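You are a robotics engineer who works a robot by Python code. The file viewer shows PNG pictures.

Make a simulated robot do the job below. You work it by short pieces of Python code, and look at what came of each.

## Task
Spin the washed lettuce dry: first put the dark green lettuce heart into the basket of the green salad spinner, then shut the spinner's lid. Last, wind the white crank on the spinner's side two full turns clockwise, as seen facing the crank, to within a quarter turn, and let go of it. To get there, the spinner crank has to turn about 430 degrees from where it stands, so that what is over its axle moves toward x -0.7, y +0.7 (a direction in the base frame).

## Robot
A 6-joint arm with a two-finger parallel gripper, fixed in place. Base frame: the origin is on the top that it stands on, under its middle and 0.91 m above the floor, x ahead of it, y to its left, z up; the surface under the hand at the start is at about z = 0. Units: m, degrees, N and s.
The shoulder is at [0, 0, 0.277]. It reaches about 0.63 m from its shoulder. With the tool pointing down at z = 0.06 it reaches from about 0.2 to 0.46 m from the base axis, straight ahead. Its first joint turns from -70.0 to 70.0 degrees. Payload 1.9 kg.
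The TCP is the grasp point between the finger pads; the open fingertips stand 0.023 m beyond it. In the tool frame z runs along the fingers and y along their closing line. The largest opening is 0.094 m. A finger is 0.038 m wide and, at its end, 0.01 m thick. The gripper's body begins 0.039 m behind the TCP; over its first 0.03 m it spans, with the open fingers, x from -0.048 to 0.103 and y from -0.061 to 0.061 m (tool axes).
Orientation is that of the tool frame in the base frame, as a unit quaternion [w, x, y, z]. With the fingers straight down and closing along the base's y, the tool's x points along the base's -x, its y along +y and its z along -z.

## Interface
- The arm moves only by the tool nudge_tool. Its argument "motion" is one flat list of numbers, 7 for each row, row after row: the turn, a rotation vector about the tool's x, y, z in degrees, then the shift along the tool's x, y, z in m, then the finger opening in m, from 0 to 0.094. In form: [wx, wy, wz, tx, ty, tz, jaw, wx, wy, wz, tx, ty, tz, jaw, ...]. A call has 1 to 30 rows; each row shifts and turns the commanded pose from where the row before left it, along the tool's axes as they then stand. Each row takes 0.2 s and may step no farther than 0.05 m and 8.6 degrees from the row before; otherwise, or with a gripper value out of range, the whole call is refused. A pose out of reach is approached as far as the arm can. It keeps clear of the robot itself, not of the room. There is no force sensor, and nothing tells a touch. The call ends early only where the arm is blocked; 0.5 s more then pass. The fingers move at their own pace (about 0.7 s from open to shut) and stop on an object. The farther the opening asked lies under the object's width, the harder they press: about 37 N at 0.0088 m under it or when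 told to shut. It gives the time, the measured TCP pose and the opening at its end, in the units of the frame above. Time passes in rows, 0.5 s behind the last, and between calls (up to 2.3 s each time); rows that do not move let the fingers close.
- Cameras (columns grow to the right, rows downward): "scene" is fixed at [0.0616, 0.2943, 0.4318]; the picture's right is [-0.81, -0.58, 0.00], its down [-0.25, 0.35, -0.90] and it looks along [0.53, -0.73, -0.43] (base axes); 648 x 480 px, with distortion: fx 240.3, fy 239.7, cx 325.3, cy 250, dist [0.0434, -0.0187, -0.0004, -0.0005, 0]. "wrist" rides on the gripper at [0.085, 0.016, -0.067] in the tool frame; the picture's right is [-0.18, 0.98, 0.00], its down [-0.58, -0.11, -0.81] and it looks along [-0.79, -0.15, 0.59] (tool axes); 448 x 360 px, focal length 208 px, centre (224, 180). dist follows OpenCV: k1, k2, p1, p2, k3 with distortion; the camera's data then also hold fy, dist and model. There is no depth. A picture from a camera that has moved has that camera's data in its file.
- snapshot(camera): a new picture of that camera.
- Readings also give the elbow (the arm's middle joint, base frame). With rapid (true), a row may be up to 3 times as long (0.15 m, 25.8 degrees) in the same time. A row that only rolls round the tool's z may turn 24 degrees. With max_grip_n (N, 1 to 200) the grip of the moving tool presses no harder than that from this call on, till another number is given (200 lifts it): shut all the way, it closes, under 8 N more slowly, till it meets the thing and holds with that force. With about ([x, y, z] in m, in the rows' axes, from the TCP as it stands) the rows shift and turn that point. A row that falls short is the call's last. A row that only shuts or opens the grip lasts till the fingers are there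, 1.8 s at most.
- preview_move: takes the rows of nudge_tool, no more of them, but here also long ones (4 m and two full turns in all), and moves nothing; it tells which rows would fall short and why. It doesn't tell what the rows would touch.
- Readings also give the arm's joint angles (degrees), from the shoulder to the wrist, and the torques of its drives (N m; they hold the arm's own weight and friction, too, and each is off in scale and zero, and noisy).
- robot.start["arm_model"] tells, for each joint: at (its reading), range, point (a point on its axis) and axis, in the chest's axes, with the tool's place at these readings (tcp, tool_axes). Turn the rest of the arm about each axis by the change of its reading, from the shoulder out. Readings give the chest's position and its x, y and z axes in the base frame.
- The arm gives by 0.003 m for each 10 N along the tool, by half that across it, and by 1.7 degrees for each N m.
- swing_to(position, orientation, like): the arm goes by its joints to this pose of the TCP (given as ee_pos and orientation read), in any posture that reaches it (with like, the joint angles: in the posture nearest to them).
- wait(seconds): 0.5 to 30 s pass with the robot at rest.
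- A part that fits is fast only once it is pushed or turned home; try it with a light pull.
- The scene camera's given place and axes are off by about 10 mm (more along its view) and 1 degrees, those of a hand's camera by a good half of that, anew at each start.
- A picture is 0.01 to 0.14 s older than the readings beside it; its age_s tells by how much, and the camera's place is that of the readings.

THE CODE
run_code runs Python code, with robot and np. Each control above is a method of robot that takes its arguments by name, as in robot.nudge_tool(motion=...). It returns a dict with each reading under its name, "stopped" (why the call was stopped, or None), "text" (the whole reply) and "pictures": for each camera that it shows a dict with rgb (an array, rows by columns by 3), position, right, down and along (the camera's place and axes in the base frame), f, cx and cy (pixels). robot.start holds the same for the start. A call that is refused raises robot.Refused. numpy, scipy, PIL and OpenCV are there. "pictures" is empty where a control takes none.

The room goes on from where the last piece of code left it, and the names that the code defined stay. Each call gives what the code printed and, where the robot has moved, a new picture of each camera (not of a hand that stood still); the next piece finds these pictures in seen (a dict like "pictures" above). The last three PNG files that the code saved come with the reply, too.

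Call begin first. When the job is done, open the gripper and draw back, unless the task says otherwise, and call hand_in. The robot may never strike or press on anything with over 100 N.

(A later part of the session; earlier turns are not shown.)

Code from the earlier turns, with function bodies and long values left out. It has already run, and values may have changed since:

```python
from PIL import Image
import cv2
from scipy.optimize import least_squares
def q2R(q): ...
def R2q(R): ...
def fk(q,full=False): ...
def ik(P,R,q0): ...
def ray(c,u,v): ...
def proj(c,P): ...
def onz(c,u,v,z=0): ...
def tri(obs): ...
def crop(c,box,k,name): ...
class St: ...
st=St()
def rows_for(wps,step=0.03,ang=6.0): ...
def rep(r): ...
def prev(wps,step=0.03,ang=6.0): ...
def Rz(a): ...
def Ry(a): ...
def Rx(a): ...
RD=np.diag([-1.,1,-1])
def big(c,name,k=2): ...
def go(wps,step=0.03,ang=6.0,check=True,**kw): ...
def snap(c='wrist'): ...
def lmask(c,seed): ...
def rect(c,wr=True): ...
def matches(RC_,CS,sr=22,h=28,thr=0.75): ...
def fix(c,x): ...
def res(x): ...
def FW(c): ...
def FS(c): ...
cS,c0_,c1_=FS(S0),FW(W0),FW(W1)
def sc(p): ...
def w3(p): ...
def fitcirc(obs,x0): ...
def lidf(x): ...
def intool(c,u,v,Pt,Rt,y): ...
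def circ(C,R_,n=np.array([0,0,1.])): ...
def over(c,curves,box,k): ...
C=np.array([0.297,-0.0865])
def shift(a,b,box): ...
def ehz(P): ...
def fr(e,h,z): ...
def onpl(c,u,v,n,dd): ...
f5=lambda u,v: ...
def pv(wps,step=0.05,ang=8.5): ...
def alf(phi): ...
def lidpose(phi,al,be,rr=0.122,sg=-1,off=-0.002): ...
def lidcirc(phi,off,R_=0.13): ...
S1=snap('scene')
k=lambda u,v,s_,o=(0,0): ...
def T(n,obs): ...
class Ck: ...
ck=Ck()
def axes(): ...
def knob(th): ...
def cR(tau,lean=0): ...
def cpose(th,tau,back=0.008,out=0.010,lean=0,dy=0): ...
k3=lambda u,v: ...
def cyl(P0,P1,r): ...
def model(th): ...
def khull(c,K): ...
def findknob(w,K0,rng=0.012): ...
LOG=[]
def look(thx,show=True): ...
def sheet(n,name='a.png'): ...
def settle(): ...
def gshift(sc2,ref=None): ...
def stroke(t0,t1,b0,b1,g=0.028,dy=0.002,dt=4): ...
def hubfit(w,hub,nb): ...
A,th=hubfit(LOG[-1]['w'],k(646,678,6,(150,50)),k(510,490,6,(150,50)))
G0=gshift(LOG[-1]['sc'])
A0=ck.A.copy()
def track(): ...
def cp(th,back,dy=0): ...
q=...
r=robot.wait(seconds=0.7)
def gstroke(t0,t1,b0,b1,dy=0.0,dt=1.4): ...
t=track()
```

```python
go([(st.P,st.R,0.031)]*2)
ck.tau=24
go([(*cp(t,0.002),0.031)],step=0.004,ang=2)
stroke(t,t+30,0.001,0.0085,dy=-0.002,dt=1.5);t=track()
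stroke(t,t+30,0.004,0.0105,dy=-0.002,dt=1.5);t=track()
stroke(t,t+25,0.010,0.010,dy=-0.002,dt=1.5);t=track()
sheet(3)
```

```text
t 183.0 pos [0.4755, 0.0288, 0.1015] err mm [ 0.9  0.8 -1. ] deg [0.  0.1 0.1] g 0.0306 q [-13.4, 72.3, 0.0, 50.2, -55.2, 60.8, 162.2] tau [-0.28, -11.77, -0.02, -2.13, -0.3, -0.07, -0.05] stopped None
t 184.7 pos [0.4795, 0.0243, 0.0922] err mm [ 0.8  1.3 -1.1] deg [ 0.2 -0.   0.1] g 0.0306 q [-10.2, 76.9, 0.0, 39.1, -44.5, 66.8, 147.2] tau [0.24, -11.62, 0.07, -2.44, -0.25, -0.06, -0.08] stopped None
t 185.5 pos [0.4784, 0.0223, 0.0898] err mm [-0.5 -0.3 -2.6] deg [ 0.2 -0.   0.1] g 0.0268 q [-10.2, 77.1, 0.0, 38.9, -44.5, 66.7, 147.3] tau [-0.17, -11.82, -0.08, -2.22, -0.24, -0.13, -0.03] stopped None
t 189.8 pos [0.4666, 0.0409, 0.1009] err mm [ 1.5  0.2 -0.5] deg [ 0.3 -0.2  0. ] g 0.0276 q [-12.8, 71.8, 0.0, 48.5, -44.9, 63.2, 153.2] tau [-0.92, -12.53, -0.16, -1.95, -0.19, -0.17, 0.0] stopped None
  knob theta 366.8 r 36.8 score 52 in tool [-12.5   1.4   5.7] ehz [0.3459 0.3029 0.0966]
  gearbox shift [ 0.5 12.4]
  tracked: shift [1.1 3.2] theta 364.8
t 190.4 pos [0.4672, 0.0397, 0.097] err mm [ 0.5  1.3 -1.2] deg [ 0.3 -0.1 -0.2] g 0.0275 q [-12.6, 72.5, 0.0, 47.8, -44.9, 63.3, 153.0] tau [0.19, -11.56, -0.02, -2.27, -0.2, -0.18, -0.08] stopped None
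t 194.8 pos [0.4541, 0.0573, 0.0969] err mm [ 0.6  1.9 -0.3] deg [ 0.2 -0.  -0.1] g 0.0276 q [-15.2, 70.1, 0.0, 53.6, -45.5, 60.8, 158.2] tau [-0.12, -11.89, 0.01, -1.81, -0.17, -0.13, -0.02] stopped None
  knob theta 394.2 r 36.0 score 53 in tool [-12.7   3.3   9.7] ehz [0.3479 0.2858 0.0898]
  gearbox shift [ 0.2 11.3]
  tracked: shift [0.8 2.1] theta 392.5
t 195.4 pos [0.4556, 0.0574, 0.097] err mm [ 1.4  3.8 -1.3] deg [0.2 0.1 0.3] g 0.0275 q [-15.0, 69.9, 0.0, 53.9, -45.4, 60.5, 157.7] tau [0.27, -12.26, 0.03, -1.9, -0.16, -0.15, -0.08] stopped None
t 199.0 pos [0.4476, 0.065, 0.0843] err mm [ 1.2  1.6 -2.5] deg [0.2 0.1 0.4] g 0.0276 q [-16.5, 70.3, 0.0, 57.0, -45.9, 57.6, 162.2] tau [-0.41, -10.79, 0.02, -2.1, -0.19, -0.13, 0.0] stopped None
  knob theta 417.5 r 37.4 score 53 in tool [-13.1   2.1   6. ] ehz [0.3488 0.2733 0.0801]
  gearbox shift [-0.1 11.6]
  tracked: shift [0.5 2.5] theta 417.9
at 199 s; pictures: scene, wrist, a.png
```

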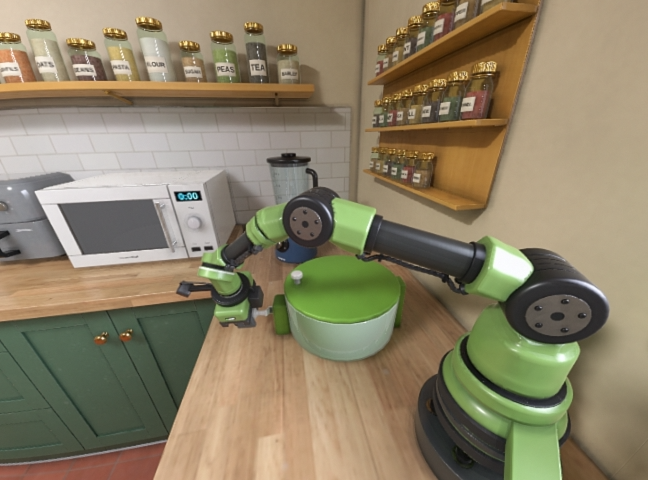

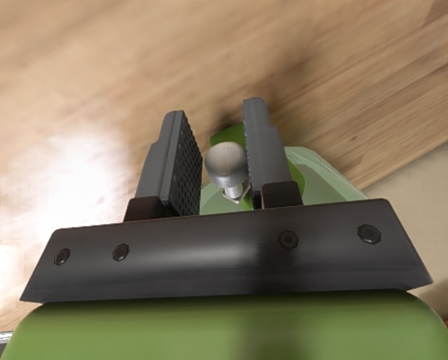

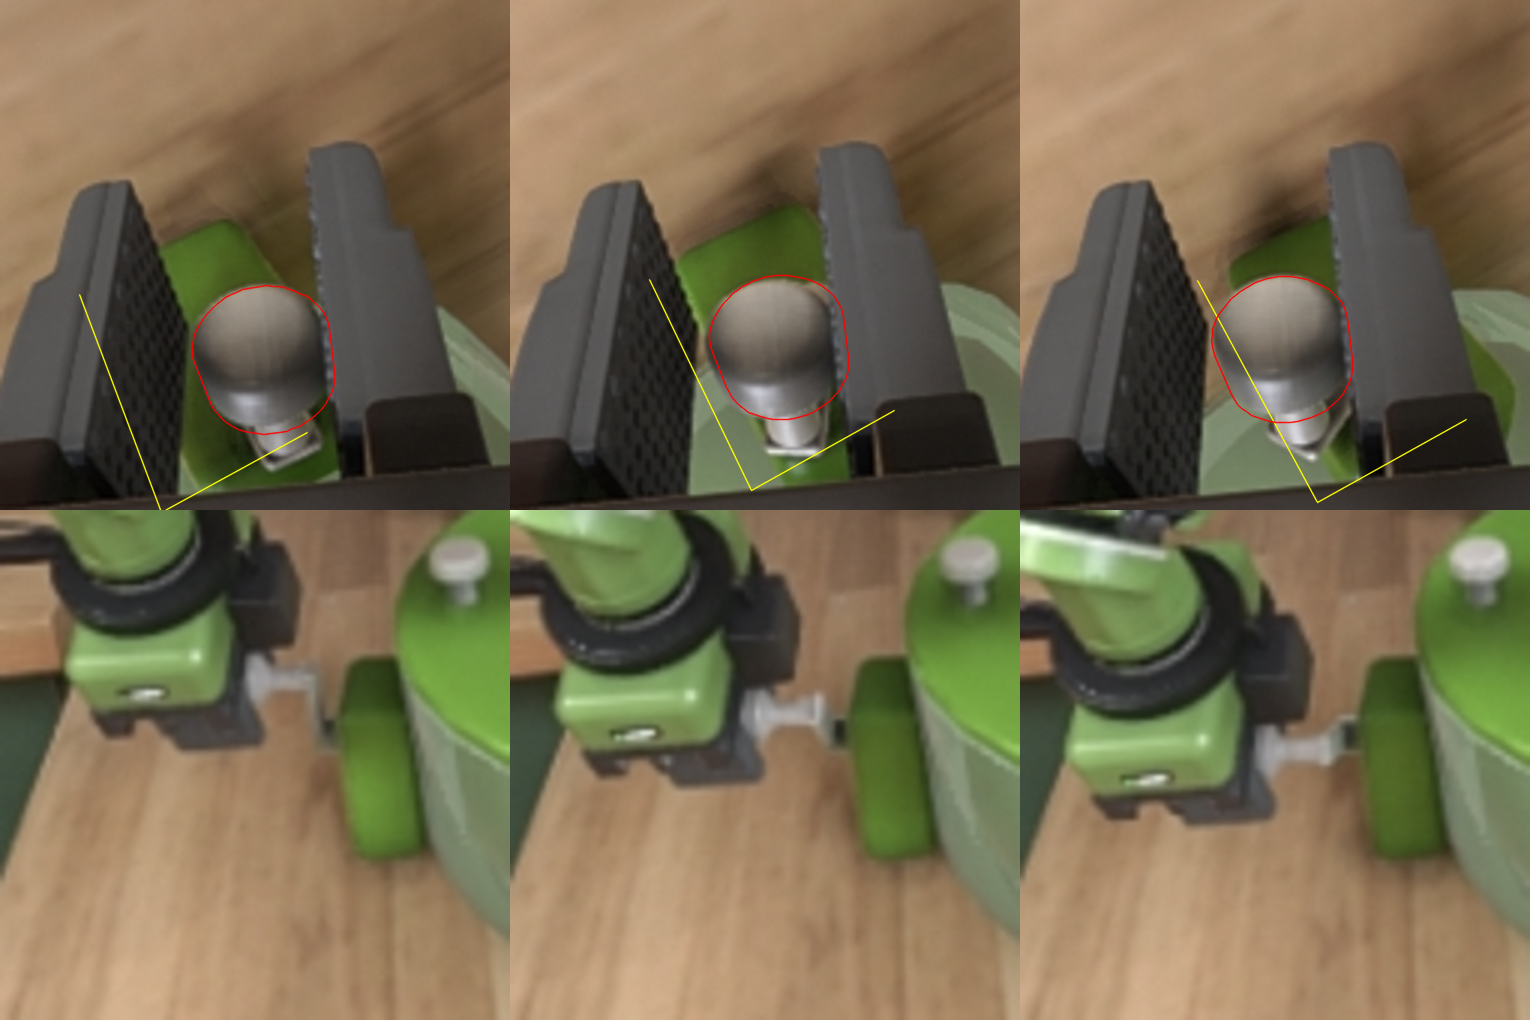

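```python
go([(*cp(t,0.012),0.031)]*2,step=0.004)
go([(st.P,st.R,0.0)],max_grip_n=2);r=robot.wait(seconds=0.7);rep(r)
gstroke(t,451,0.012,0.006,dy=-0.0005)
go([(st.P,st.R,0.04)]*3)
go([(st.P-0.025*st.R[:,2],st.R,0.05),(*cp(451,0.055,dy=0.012),0.075)],step=0.007);r=robot.wait(seconds=2);st.last=r;look(451);t=track()
big(LOG[-1]['w'],'a.png',3)
```

```text
t 199.6 pos [0.4467, 0.0621, 0.0878] err mm [-0.5 -0.2 -1.4] deg [0.3 0.  0.4] g 0.0307 q [-16.2, 69.7, 0.0, 57.4, -45.8, 57.6, 161.8] tau [0.28, -12.19, -0.03, -1.83, -0.2, -0.08, -0.08] stopped None
t 200.6 pos [0.4466, 0.0621, 0.0878] err mm [-0.6 -0.2 -1.4] deg [0.2 0.1 0.4] g 0.0237 q [-16.2, 69.7, 0.0, 57.4, -45.8, 57.6, 161.8] tau [0.05, -11.89, 0.02, -2.18, -0.3, -0.1, -0.04] stopped None
t 201.3 pos [0.4466, 0.0621, 0.0878] err mm [-0.6 -0.2 -1.4] deg [0.2 0.1 0.4] g 0.0237 q [-16.1, 69.7, 0.0, 57.4, -45.8, 57.6, 161.8] tau [0.17, -11.93, 0.03, -2.06, -0.31, -0.09, -0.04] stopped None
t 206.7 pos [0.4454, 0.0644, 0.0636] err mm [ 0.5 -0.4 -0.7] deg [0.2 0.1 0.3] g 0.0236 q [-16.6, 73.3, 0.0, 56.6, -46.5, 55.0, 164.9] tau [-0.36, -9.75, 0.0, -1.71, 0.06, 0.08, -0.05] stopped None
  knob theta 456.3 r 35.2 score 50 in tool [-11.1  -1.2   8. ] ehz [0.349  0.2702 0.0561]
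  gearbox [-0.3  3.6]
t 207.7 pos [0.4452, 0.0644, 0.0633] err mm [ 0.3 -0.4 -1. ] deg [0.2 0.1 0.3] g 0.0398 q [-16.6, 73.4, 0.0, 56.6, -46.5, 55.0, 165.0] tau [-0.22, -11.96, 0.0, -2.03, -0.22, -0.04, -0.04] stopped None
t 209.8 pos [0.4414, 0.0727, 0.1138] err mm [ 0.5  0.2 -0.3] deg [0.2 0.1 0.3] g 0.0746 q [-17.8, 65.0, 0.0, 60.3, -46.0, 60.3, 161.3] tau [-0.21, -11.85, -0.01, -2.26, -0.24, 0.0, -0.1] stopped None
  knob theta 455.7 r 36.2 score 121 in tool [-11.6 -14.1  57.1] ehz [0.3491 0.2692 0.0564]
  tracked: shift [0.  3.1] theta 455.6
at 212 s; pictures: scene, wrist, a.png
```

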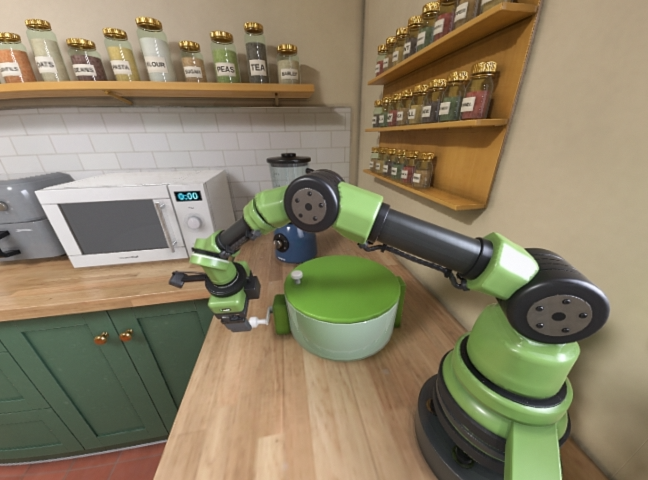

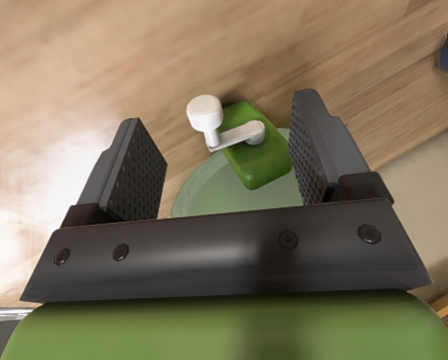

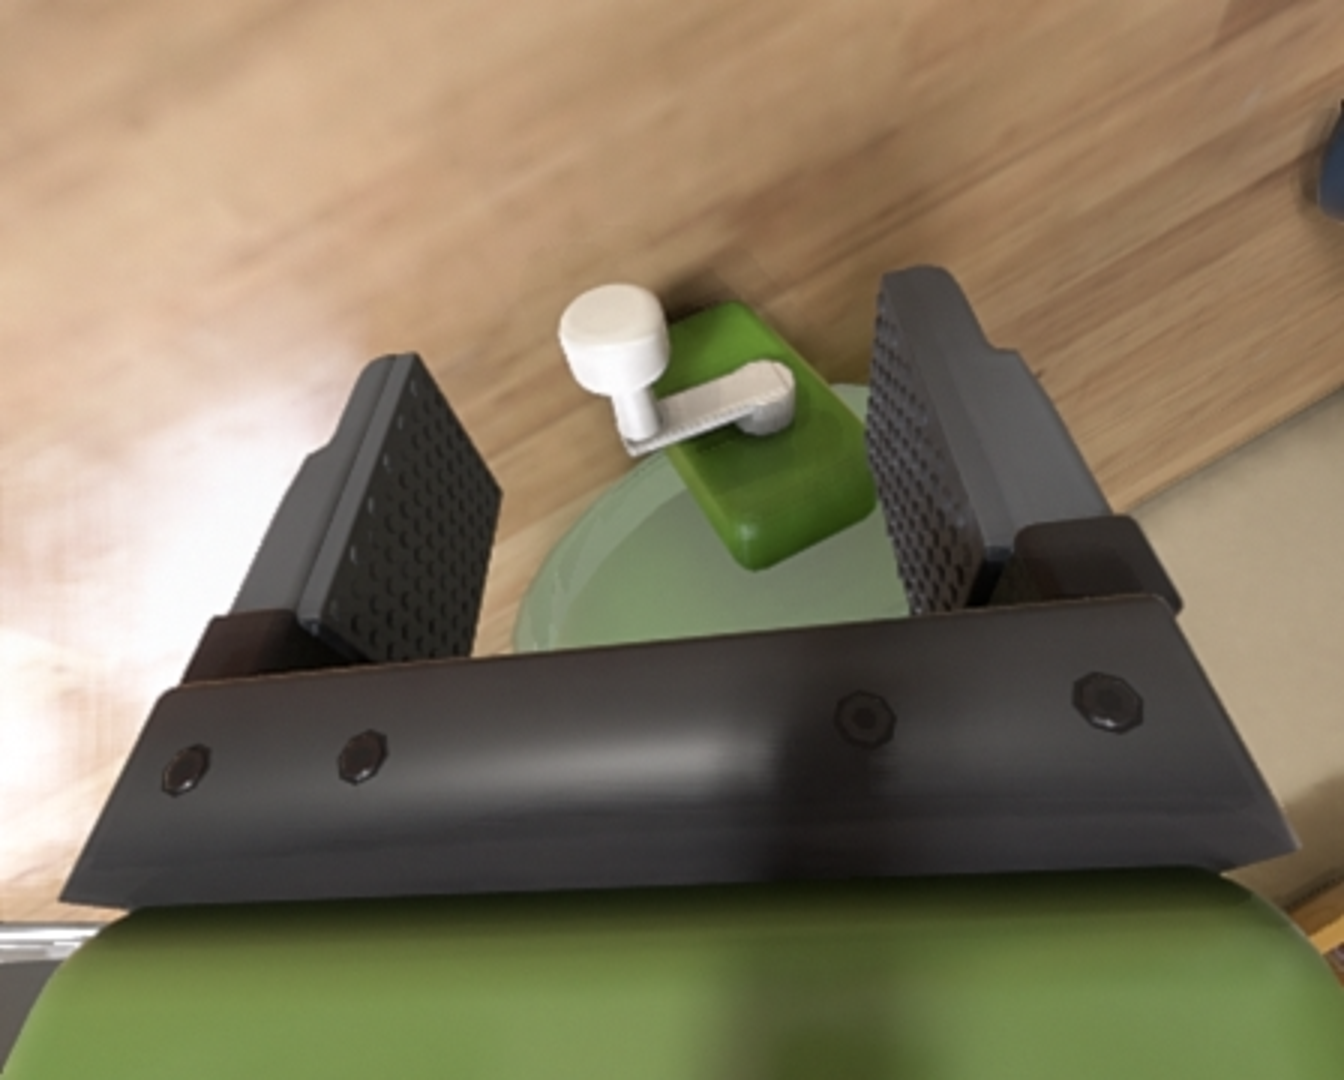

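```python
Rf=Rz(-125)@RD
go([(st.P-0.06*st.R[:,2],st.R,0.094),((0.385,0.11,0.24),Rf,0.094)],step=0.02,ang=5);robot.wait(seconds=1);Wf=snap()
go([((0.30,0.12,0.34),Rf,0.094)],step=0.025);r=robot.wait(seconds=3);rep(r);Sf=snap('scene')
big(Wf,'a.png',2)
A=np.array(Image.fromarray(S1['rgb']).crop((235,245,415,375)).resize((900,650),Image.BICUBIC));B=np.array(Image.fromarray(Sf['rgb']).crop((235,245,415,375)).resize((900,650),Image.BICUBIC))
Image.fromarray(np.vstack([A,B])).save('b.png')
def lidcentre(S,c0):
    im=cv2.GaussianBlur(S['rgb'],(3,3),0).astype(int);m=((im[...,1]-im[...,2]>55)&(im[...,1]>im[...,0]+15)).astype(np.uint8)
    vs=[(u,np.nonzero(m[250:335,u])[0].max()+250.5) for u in range(305,385,6)]
    f=lambda x:[np.linalg.norm(onz(cS,u,v,0.121)[:2]-x)-0.13 for u,v in vs]
    return ehz(np.r_[least_squares(f,c0).x,0])
print('lid centre before',lidcentre(S1,C),'now',lidcentre(Sf,C))
K,_=findknob(Wf,knob(455));print('knob',ehz(K),'axle',ehz(ck.A))
```

```text
t 214.2 pos [0.3849, 0.111, 0.2398] err mm [-0.1  1.  -0.2] deg [0.2 0.2 0. ] g 0.0941 q [-16.1, 45.3, 0.0, 61.0, -25.5, 87.7, 115.2] tau [-0.69, -10.77, 0.08, -2.09, 0.09, -0.03, -0.02] stopped None
t 216.9 pos [0.2995, 0.1196, 0.3399] err mm [-0.5 -0.4 -0.1] deg [ 0.2 -0.2  0. ] g 0.0941 q [-21.7, 21.9, 0.0, 75.0, -30.7, 100.0, 115.8] tau [-0.56, -7.52, -0.08, -2.42, -0.03, 0.06, -0.1] stopped None
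t 219.9 pos [0.2995, 0.1197, 0.34] err mm [-0.5 -0.3  0. ] deg [0.3 0.  0. ] g 0.0941 q [-21.7, 22.0, 0.0, 74.9, -30.7, 100.1, 115.7] tau [-0.25, -7.63, -0.02, -2.26, 0.04, 0.01, -0.05] stopped None
lid centre before [0.1524 0.2738 0.    ] now [0.1484 0.2875 0.    ]
knob [0.3486 0.2706 0.0569] axle [0.3445 0.3057 0.06  ]
at 220 s; pictures: scene, wrist, a.png, b.png
```

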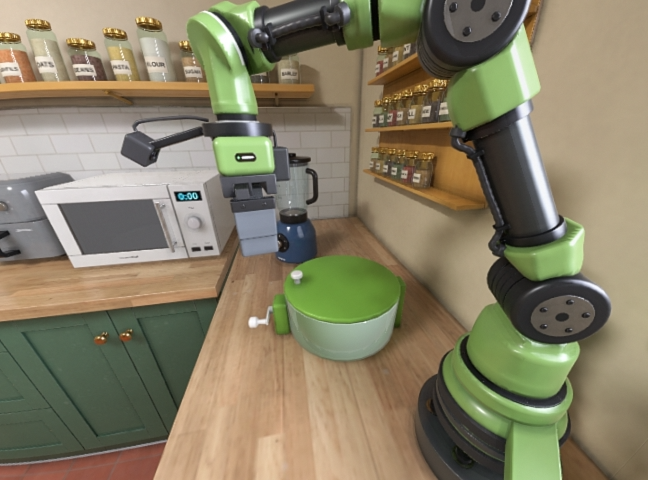

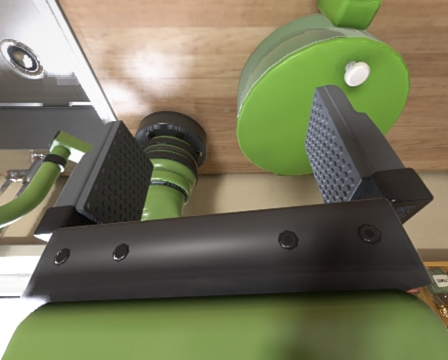

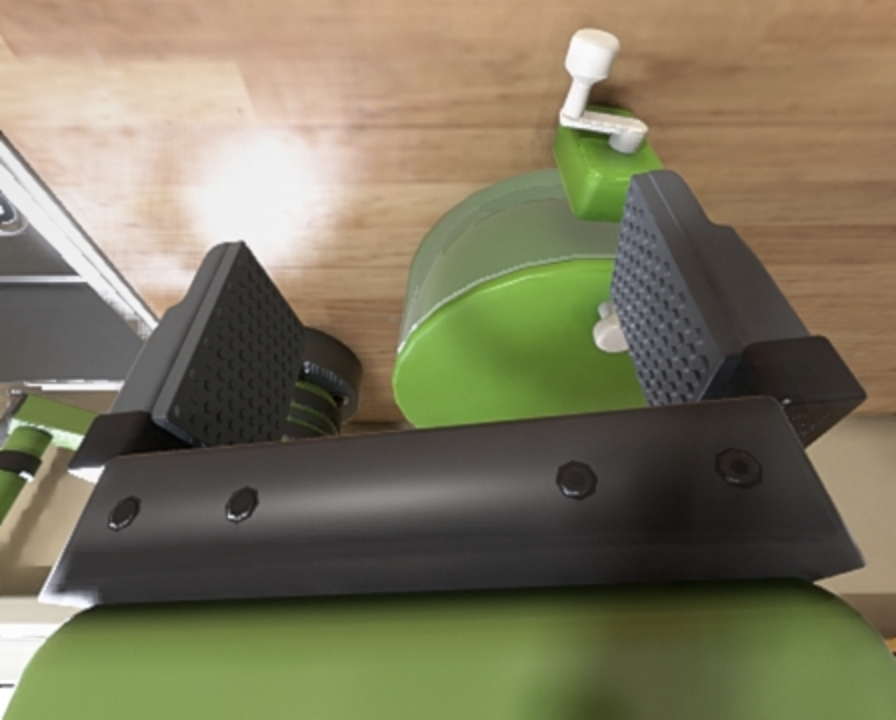

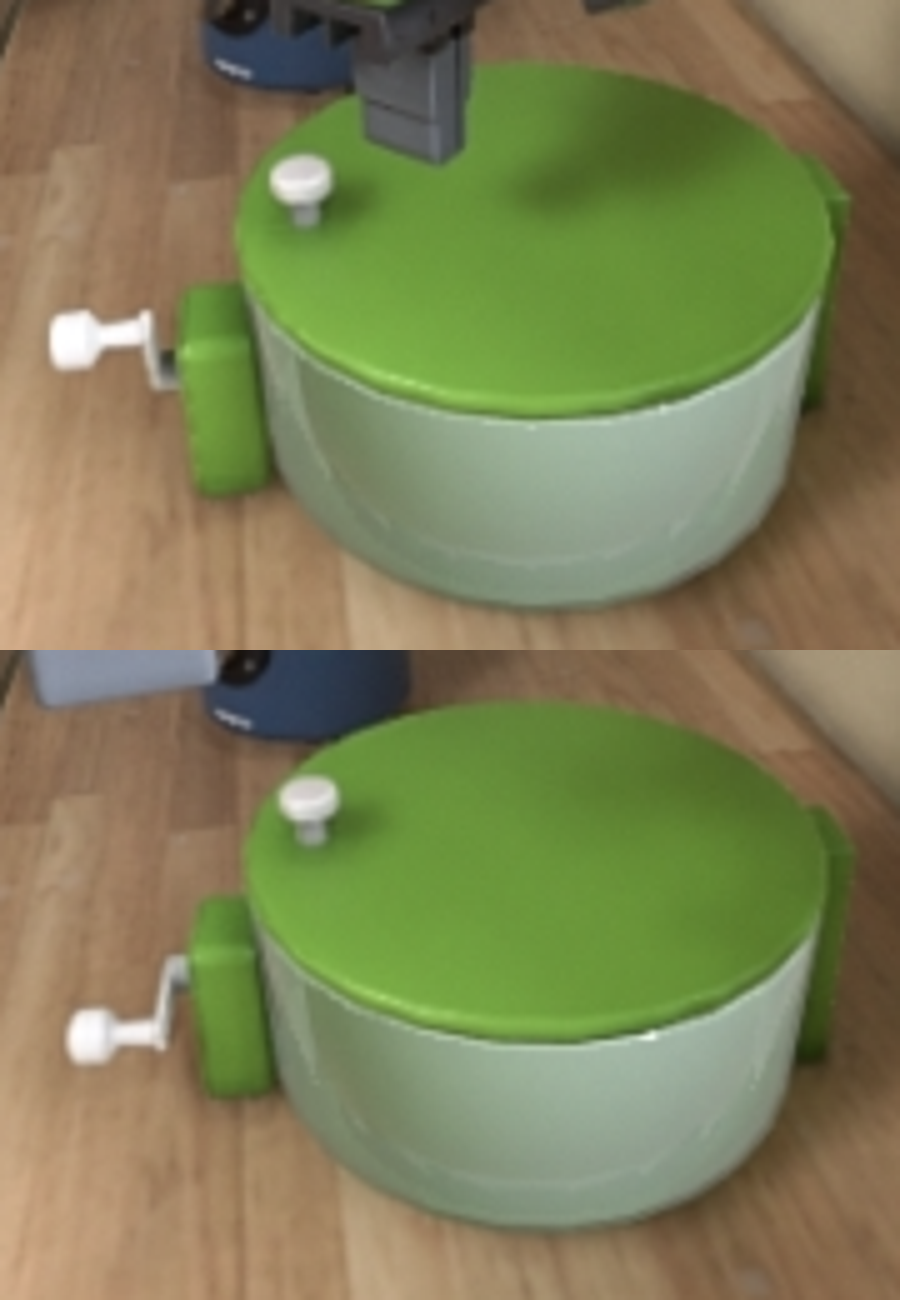

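Request:
hand_in()

```text
Handed in.
```

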